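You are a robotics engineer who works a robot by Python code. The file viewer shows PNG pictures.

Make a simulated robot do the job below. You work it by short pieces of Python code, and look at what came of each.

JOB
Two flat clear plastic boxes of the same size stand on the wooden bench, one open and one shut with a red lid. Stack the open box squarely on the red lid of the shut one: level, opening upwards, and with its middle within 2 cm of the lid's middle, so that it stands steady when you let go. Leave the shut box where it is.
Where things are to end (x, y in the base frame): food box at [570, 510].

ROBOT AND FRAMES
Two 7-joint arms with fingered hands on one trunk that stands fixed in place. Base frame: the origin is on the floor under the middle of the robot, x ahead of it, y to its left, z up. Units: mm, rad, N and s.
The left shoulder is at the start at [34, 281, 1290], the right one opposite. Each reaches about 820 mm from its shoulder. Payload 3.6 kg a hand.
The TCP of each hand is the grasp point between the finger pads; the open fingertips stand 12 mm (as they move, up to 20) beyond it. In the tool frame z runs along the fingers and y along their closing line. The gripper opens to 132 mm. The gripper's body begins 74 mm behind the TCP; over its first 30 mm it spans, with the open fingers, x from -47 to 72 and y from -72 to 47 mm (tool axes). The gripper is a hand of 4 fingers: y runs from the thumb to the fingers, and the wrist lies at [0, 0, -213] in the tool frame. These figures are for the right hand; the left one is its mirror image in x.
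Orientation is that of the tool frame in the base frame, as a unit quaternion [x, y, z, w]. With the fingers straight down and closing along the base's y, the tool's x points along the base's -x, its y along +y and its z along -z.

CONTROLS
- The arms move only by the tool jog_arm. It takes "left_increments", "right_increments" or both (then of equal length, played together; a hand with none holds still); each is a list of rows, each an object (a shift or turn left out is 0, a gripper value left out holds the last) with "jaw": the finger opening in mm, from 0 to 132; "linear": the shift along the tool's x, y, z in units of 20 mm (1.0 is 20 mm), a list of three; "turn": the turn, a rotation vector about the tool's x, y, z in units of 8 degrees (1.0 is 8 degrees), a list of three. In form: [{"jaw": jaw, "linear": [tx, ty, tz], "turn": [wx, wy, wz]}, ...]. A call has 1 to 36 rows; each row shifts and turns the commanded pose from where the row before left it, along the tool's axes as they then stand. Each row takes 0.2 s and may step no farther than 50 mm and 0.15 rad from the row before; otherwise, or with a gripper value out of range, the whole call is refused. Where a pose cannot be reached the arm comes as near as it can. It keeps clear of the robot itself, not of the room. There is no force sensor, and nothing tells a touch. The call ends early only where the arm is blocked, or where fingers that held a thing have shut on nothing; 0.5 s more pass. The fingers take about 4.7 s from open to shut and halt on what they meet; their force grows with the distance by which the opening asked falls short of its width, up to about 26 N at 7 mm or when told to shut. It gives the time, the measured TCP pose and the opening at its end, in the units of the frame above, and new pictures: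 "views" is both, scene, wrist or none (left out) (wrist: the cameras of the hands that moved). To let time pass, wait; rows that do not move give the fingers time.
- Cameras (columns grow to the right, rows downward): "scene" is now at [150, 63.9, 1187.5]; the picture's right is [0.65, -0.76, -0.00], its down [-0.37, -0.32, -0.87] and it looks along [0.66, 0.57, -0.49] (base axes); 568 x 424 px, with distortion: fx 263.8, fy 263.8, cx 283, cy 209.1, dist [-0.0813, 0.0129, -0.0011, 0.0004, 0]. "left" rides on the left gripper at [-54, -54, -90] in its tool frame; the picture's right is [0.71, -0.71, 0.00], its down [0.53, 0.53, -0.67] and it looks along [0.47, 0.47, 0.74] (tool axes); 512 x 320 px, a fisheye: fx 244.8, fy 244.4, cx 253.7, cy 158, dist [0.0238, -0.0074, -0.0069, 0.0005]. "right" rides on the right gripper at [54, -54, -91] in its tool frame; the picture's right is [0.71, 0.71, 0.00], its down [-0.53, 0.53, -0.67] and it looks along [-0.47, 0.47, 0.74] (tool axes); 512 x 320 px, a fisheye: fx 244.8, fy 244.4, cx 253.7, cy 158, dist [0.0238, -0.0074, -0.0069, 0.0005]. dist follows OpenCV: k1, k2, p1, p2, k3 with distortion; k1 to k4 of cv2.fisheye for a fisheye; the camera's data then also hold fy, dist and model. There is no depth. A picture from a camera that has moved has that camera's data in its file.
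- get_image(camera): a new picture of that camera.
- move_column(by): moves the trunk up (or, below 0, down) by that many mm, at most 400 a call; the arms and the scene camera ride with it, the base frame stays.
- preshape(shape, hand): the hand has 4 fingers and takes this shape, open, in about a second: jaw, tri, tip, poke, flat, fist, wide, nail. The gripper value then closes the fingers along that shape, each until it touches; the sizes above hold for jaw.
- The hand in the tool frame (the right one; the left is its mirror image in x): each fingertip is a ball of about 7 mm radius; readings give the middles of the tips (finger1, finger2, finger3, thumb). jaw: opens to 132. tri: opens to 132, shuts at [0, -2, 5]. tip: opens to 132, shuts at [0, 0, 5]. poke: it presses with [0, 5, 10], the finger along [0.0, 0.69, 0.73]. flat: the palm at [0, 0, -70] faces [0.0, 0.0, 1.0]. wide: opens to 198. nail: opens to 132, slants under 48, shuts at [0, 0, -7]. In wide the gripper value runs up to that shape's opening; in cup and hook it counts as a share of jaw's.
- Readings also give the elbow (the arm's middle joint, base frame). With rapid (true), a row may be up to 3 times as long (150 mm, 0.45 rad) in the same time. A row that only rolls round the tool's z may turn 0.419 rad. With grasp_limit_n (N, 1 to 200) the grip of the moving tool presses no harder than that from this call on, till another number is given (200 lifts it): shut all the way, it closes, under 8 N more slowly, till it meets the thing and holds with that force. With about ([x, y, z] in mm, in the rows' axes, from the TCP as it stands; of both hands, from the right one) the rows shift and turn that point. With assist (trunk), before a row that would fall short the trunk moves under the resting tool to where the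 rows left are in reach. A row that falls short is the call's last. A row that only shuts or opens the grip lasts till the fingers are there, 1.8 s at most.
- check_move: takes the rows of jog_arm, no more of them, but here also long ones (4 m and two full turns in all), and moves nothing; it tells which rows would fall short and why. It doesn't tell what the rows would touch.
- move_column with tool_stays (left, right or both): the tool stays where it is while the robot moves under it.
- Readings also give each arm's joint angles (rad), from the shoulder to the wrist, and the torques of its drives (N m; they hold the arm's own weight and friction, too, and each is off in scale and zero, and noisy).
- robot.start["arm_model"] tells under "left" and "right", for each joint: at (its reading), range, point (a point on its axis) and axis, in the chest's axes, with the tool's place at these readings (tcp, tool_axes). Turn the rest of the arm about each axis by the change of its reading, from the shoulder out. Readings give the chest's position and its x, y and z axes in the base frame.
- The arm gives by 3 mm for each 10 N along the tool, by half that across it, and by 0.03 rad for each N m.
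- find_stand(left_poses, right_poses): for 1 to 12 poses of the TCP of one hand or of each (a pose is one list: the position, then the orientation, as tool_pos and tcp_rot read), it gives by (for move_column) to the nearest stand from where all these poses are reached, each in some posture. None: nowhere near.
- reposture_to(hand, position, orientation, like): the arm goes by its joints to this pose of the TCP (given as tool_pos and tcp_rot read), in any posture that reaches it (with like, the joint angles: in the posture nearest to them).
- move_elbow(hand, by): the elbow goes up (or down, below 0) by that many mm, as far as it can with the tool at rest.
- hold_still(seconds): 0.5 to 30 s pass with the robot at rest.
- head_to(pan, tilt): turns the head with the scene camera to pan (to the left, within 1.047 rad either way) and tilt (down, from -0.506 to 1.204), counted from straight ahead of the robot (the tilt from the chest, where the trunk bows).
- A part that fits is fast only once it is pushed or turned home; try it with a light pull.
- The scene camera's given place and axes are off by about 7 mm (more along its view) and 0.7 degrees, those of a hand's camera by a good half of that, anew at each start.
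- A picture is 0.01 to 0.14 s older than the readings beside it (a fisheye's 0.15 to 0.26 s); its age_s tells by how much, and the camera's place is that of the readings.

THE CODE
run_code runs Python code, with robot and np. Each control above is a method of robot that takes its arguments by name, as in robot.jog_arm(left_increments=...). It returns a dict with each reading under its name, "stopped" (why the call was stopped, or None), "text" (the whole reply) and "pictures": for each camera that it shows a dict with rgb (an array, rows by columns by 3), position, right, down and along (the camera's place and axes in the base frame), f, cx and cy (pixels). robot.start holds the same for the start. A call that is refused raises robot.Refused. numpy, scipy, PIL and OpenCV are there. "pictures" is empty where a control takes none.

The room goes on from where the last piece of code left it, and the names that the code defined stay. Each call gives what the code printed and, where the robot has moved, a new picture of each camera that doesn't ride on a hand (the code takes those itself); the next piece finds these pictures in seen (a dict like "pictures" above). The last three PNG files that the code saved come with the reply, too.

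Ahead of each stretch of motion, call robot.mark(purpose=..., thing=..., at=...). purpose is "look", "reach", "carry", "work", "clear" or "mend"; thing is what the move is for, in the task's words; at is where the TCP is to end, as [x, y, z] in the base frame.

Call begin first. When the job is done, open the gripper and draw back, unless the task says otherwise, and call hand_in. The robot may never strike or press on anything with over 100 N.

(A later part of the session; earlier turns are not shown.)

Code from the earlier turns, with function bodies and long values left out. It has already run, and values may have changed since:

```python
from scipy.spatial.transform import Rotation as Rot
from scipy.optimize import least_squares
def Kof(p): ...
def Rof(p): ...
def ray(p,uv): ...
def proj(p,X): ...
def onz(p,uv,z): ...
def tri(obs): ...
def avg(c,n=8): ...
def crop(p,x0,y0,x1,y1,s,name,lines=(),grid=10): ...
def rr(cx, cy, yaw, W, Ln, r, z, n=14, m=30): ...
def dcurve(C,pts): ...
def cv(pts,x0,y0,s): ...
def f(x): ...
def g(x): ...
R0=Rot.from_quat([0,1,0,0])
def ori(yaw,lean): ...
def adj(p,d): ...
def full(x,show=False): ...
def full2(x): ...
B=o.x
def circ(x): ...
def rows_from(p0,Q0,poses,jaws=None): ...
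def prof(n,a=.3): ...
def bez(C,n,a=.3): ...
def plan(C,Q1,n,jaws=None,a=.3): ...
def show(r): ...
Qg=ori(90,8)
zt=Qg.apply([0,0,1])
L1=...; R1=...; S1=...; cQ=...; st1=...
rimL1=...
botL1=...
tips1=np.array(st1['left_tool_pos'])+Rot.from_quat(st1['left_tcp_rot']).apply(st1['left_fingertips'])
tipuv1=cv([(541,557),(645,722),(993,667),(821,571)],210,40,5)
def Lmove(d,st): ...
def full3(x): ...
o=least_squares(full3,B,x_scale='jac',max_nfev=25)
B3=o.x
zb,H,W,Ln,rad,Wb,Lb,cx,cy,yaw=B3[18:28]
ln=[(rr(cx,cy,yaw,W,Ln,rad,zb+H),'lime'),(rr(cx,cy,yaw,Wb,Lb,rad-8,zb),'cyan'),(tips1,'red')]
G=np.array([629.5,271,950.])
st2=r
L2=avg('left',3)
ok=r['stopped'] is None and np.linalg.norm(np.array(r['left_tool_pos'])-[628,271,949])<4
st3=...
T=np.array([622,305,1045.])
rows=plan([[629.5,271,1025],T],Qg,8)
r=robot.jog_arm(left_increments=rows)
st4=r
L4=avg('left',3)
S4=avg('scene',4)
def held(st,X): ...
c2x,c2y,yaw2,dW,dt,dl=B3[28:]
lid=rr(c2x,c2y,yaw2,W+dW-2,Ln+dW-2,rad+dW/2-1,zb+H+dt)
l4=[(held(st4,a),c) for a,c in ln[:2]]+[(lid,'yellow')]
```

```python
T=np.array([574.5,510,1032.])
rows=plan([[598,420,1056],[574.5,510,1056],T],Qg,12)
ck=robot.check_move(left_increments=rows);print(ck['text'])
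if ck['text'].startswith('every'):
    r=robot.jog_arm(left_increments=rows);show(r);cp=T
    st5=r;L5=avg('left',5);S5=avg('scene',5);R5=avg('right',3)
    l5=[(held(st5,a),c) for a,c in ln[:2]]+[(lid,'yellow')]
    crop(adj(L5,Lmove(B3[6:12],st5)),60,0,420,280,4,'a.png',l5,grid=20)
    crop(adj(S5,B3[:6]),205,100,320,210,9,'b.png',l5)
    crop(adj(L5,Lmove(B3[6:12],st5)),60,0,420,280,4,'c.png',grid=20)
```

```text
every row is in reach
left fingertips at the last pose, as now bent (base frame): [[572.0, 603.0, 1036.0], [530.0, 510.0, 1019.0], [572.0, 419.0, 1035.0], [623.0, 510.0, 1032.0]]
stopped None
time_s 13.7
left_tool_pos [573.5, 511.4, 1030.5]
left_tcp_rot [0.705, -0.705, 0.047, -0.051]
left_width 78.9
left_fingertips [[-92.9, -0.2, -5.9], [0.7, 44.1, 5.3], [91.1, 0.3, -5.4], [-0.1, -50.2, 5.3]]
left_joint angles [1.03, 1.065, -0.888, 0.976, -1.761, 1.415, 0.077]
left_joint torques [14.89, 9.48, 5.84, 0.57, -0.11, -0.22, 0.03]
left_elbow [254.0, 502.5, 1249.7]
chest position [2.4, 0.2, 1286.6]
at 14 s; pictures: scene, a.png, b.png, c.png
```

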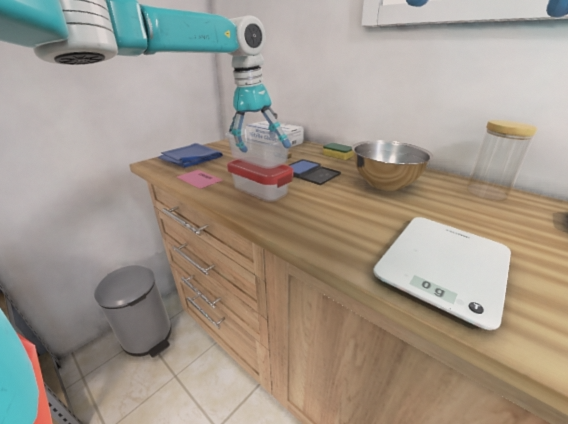

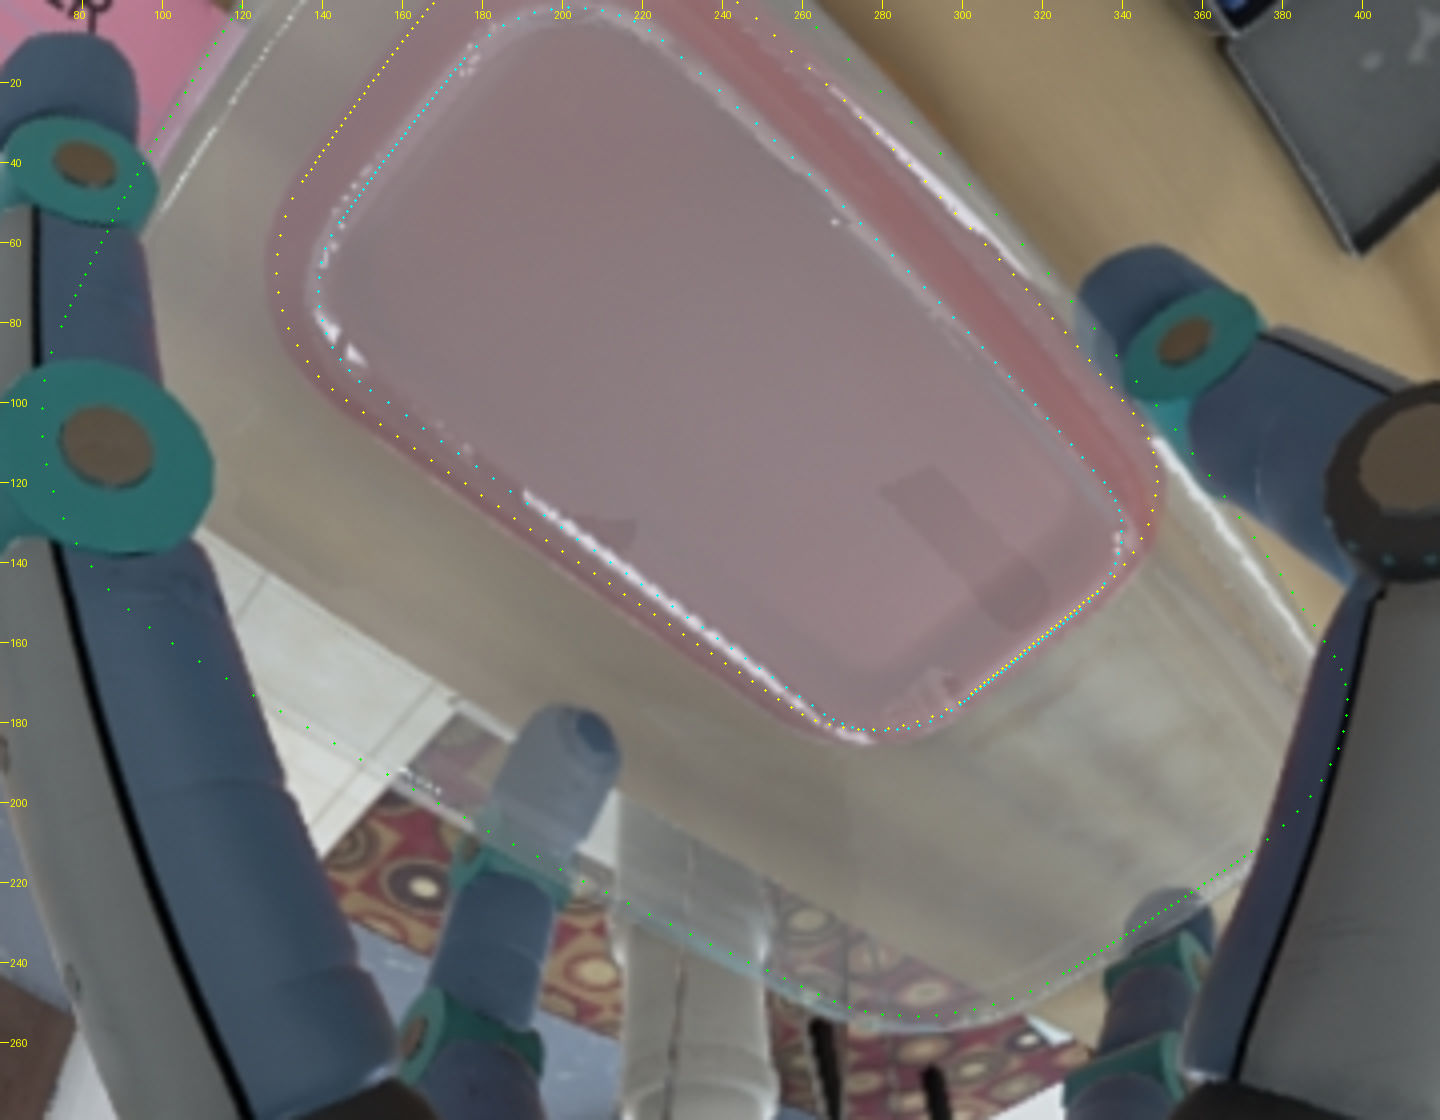

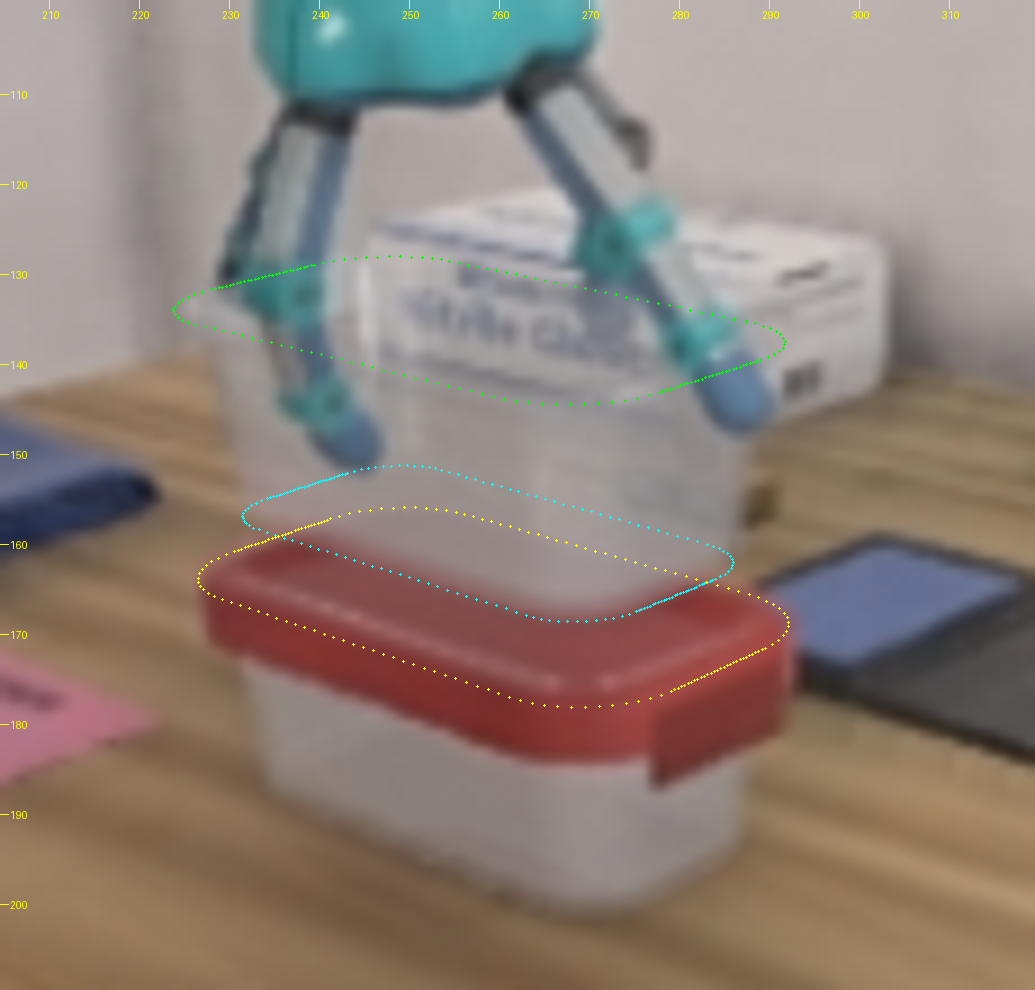

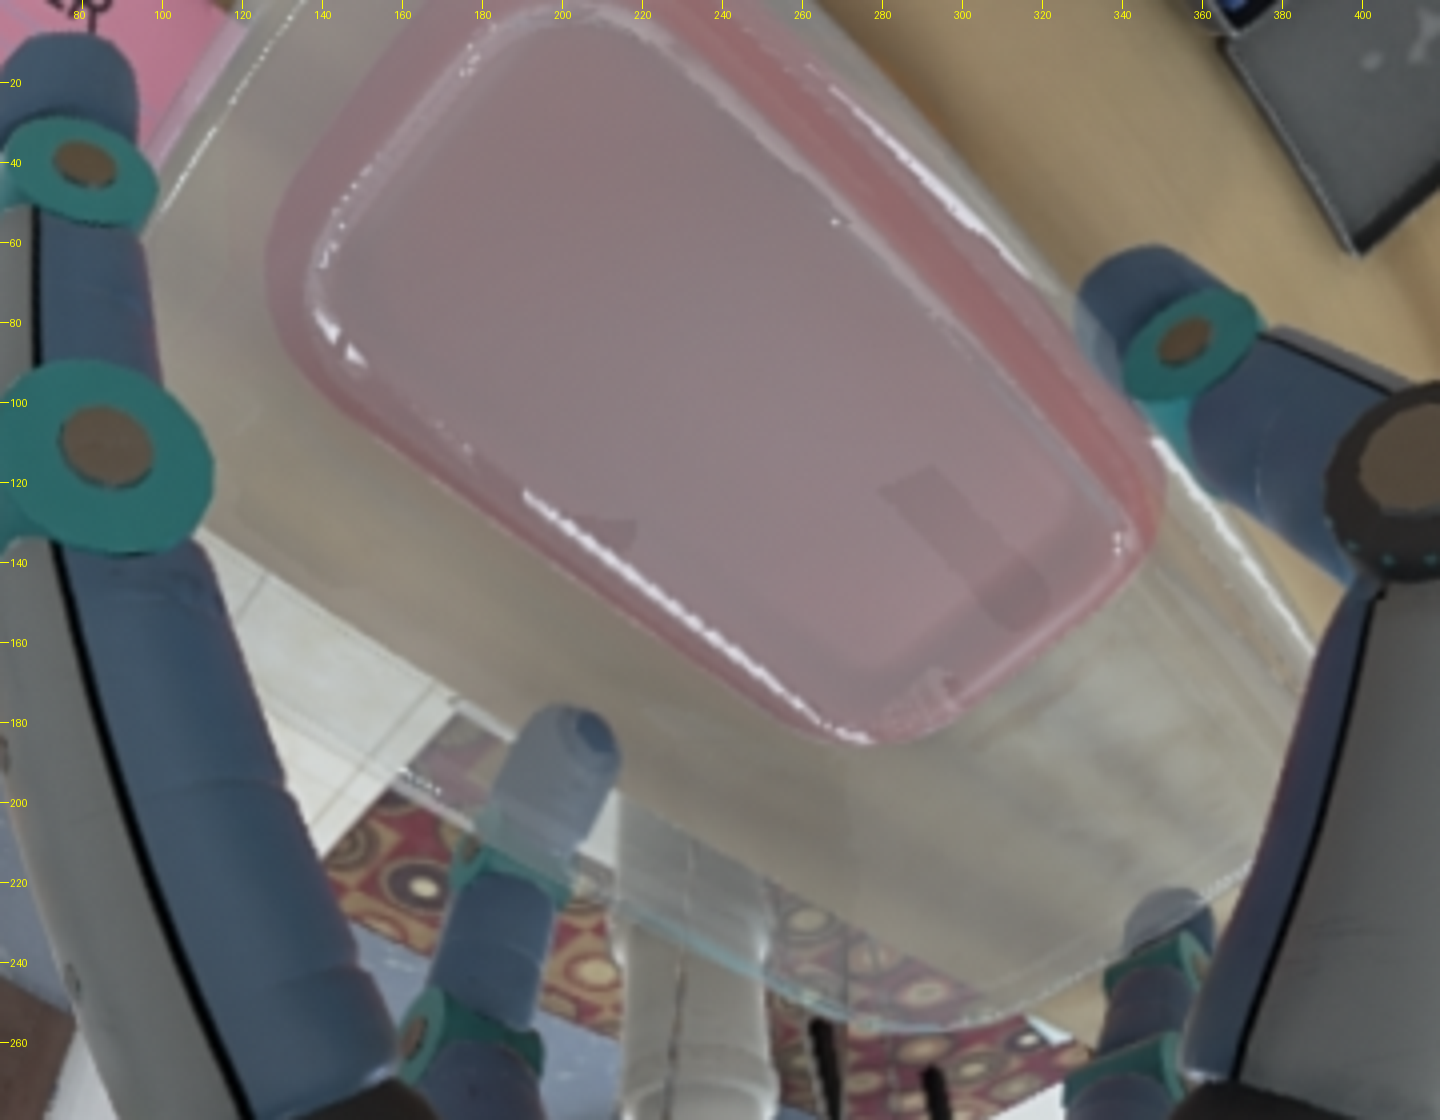

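```python
T=cp+[-1,-1,-22.5]
rows=plan([T],Qg,6,a=.45)
r=robot.jog_arm(left_increments=rows);show(r);cp=T
st6=r;L6=avg('left',5);S6=avg('scene',5)
l6=[(held(st6,a),c) for a,c in ln[:2]]+[(lid,'yellow')]
crop(adj(L6,Lmove(B3[6:12],st6)),60,0,420,280,4,'a.png',l6,grid=20)
crop(adj(S6,B3[:6]),205,100,320,210,9,'b.png')
```

```text
stopped None
time_s 15.0
left_tool_pos [572.9, 508.4, 1013.0]
left_tcp_rot [0.706, -0.705, 0.048, -0.055]
left_width 78.8
left_fingertips [[-93.1, 0.0, -7.0], [0.7, 44.1, 5.3], [91.1, 0.3, -5.4], [0.0, -49.1, 5.3]]
left_joint angles [0.984, 1.04, -0.848, 0.976, -1.806, 1.395, 0.079]
left_joint torques [10.25, 8.13, 3.58, 0.24, 0.0, -0.29, 0.02]
left_elbow [253.2, 497.4, 1235.2]
chest position [1.5, -0.7, 1288.9]
at 15 s; pictures: scene, a.png, b.png
```

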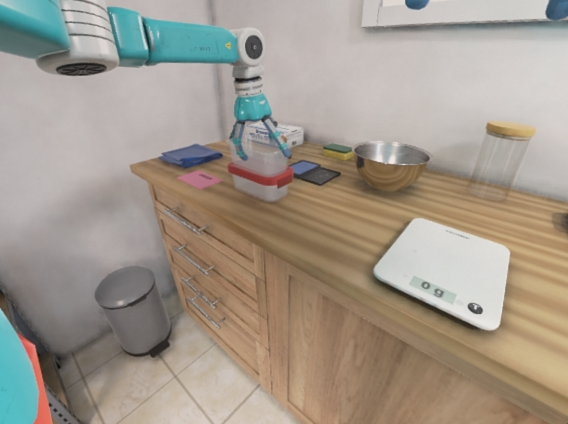

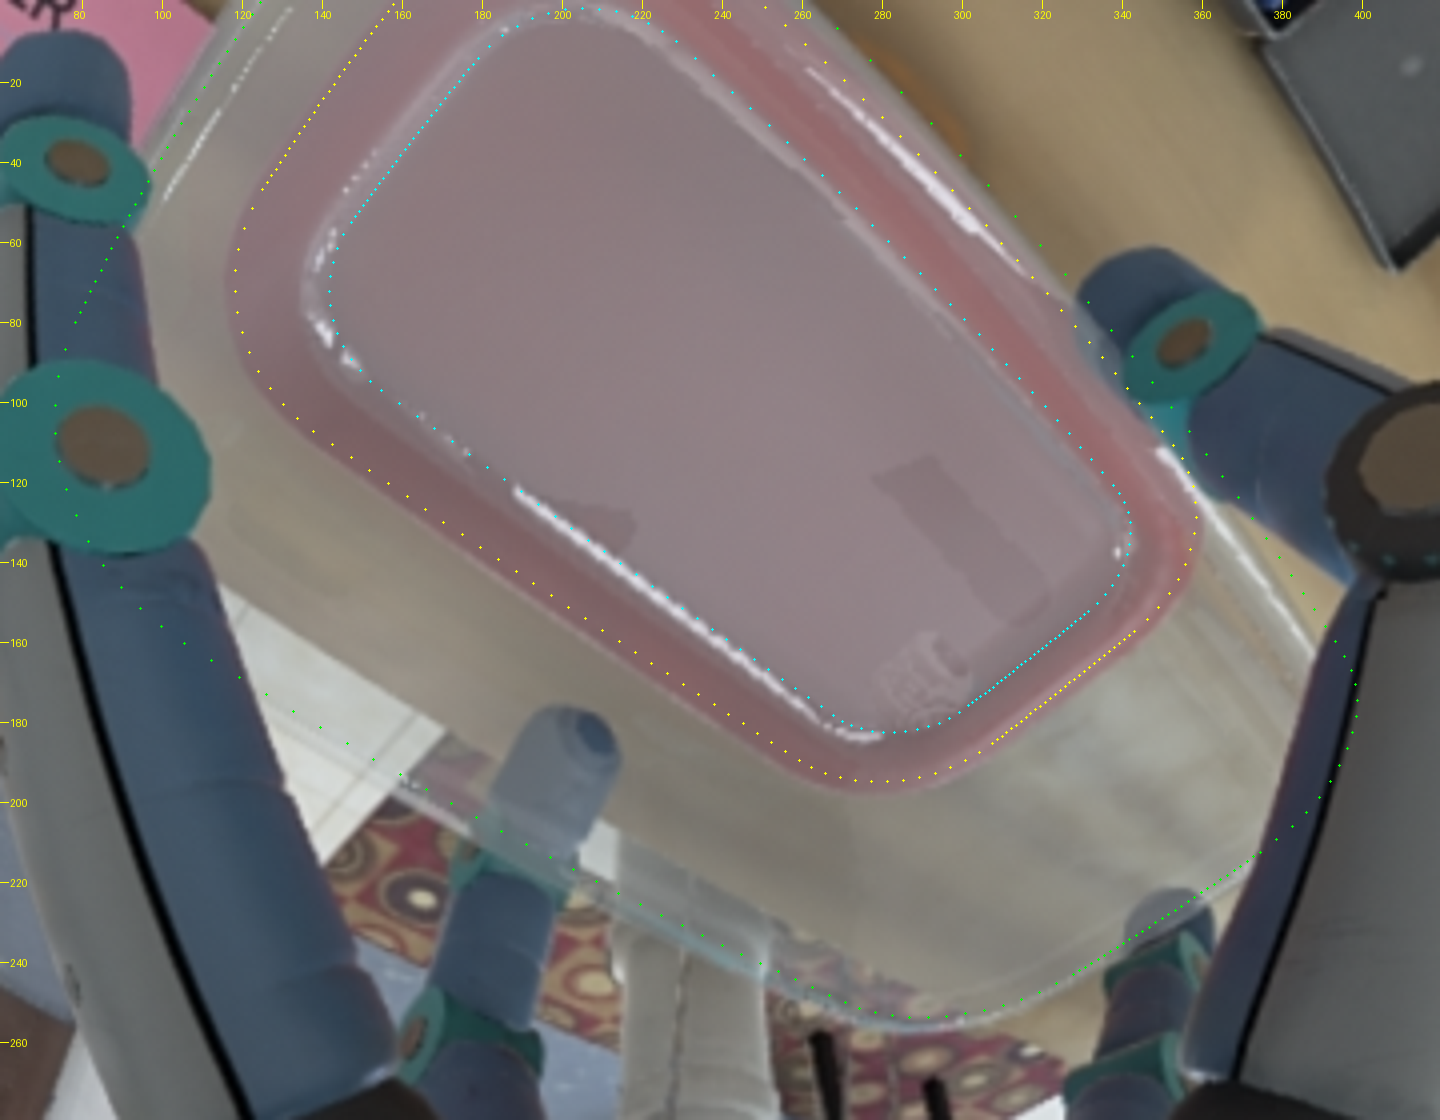

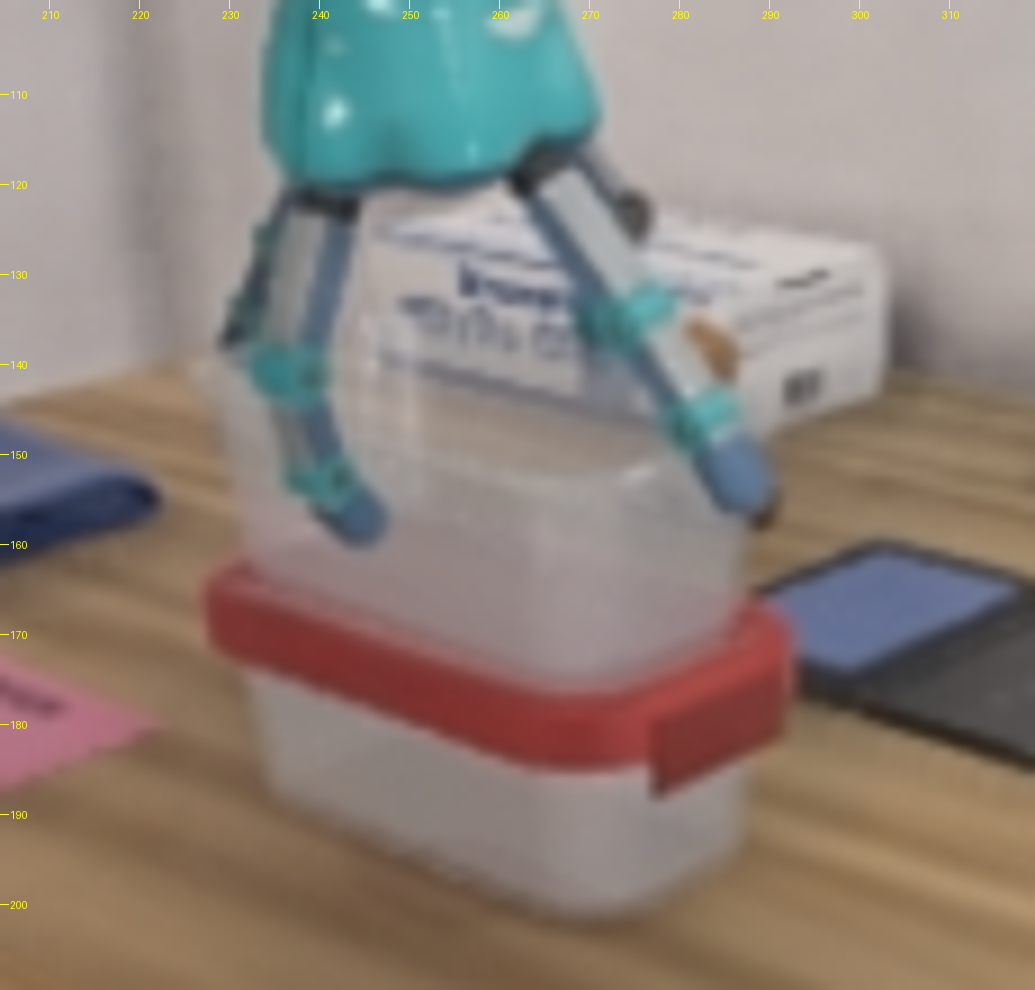

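```python
E=np.array([515,500,1135.])
robot.mark(purpose='clear',thing='open box',at=E.tolist())
T=cp+[0,0,4]
rows=rows_from(cp,cQ,[(T,Qg)],[118])+[{'jaw':122}]
r=robot.jog_arm(left_increments=rows);show(r);cp=T
if r['left_width']>108:
    rows=plan([cp-90*zt,E],Qg,10)
    r=robot.jog_arm(left_increments=rows);show(r);cp=E
st7=r;L7=avg('left',5);S7=avg('scene',5);R7=avg('right',4)
top=rr(c2x,c2y,yaw2,W,Ln,rad,zb+2*H+dt)
l7=[(top,'lime'),(lid,'yellow')]
crop(adj(L7,Lmove(B3[6:12],st7)),100,0,460,220,3,'a.png',l7,grid=20)
crop(adj(S7,B3[:6]),205,110,320,210,8,'b.png',l7)
crop(adj(S7,B3[:6]),205,110,320,210,8,'c.png')
```

```text
stopped None
time_s 16.8
left_tool_pos [572.1, 509.6, 1012.2]
left_tcp_rot [-0.705, 0.706, -0.048, 0.05]
left_width 123.1
left_fingertips [[-95.7, 1.0, -10.0], [0.1, 68.1, 6.0], [95.4, 0.0, -8.3], [0.7, -68.3, 5.2]]
left_joint angles [0.984, 1.037, -0.848, 0.967, -1.798, 1.398, 0.073]
left_joint torques [14.86, 9.13, 5.08, 0.95, -0.01, -0.18, 0.03]
left_elbow [252.9, 498.2, 1234.6]
chest position [1.9, 0.8, 1290.1]
stopped None
time_s 19.3
left_tool_pos [513.7, 501.0, 1131.6]
left_tcp_rot [0.706, -0.705, 0.049, -0.05]
left_width 123.2
left_fingertips [[-95.2, 0.1, -7.5], [0.1, 68.1, 6.0], [91.3, -0.5, -6.8], [0.7, -68.3, 5.2]]
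left_joint angles [1.002, 1.321, -0.756, 1.388, -1.66, 1.606, 0.264]
left_joint torques [13.1, 9.01, 6.52, -0.27, 0.0, -0.08, -0.07]
left_elbow [200.8, 545.4, 1293.0]
chest position [2.1, 0.8, 1290.1]
at 19 s; pictures: scene, a.png, b.png, c.png
```

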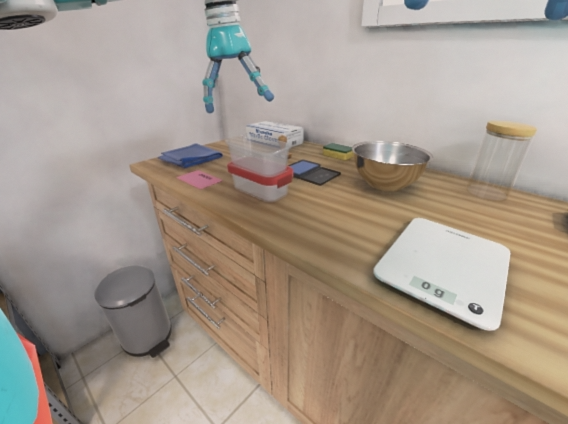

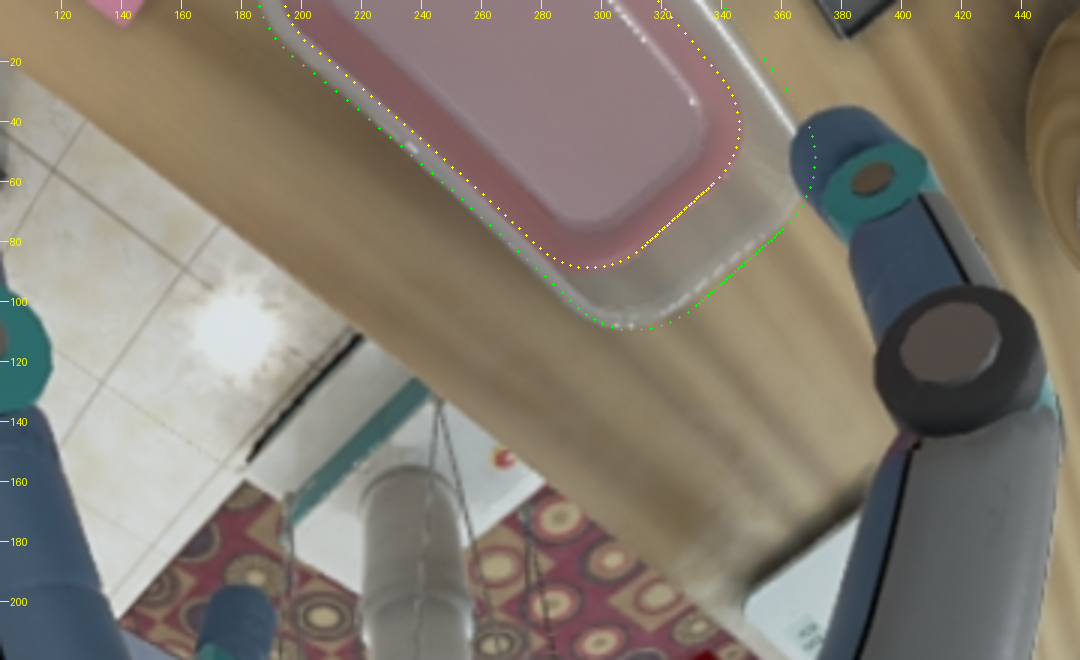

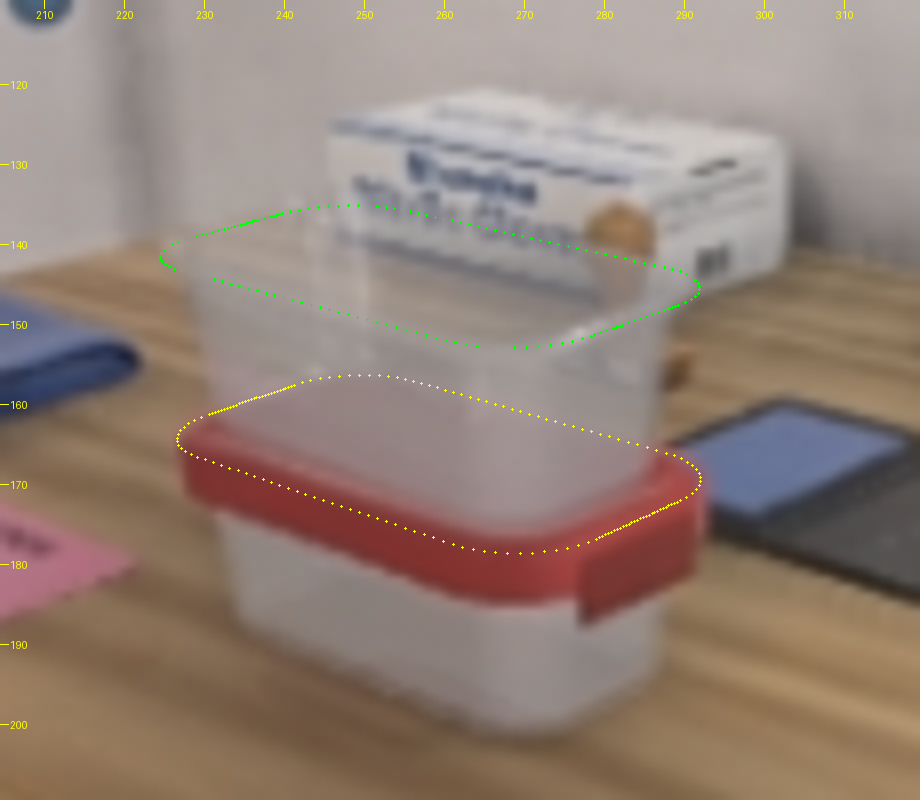

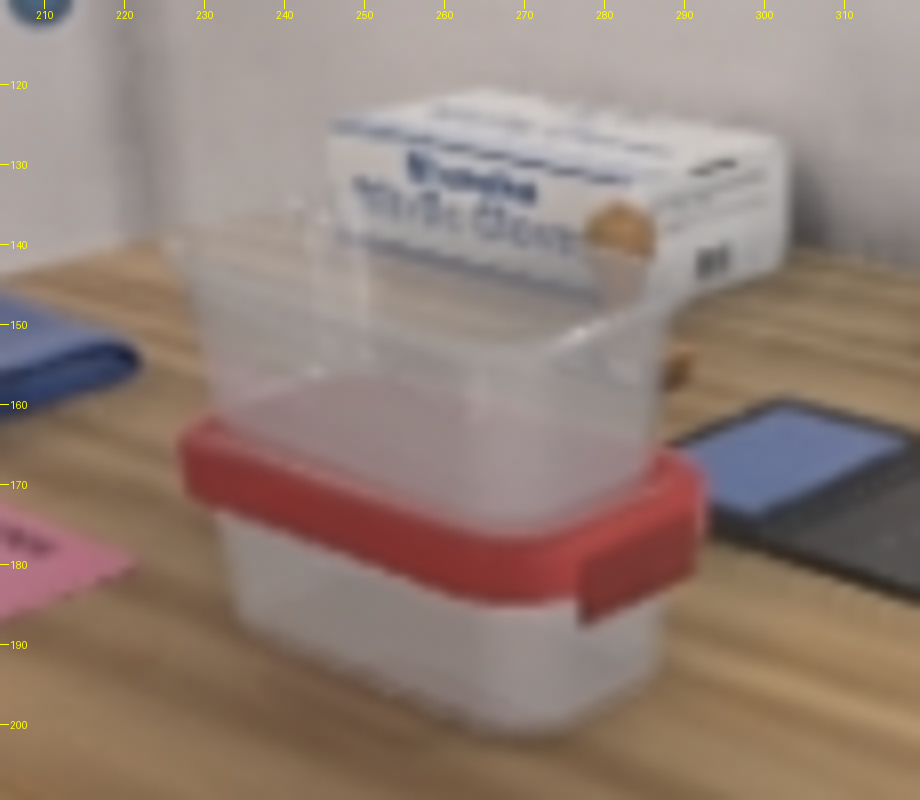

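Request:
hand_in()

```text
Handed in.
```

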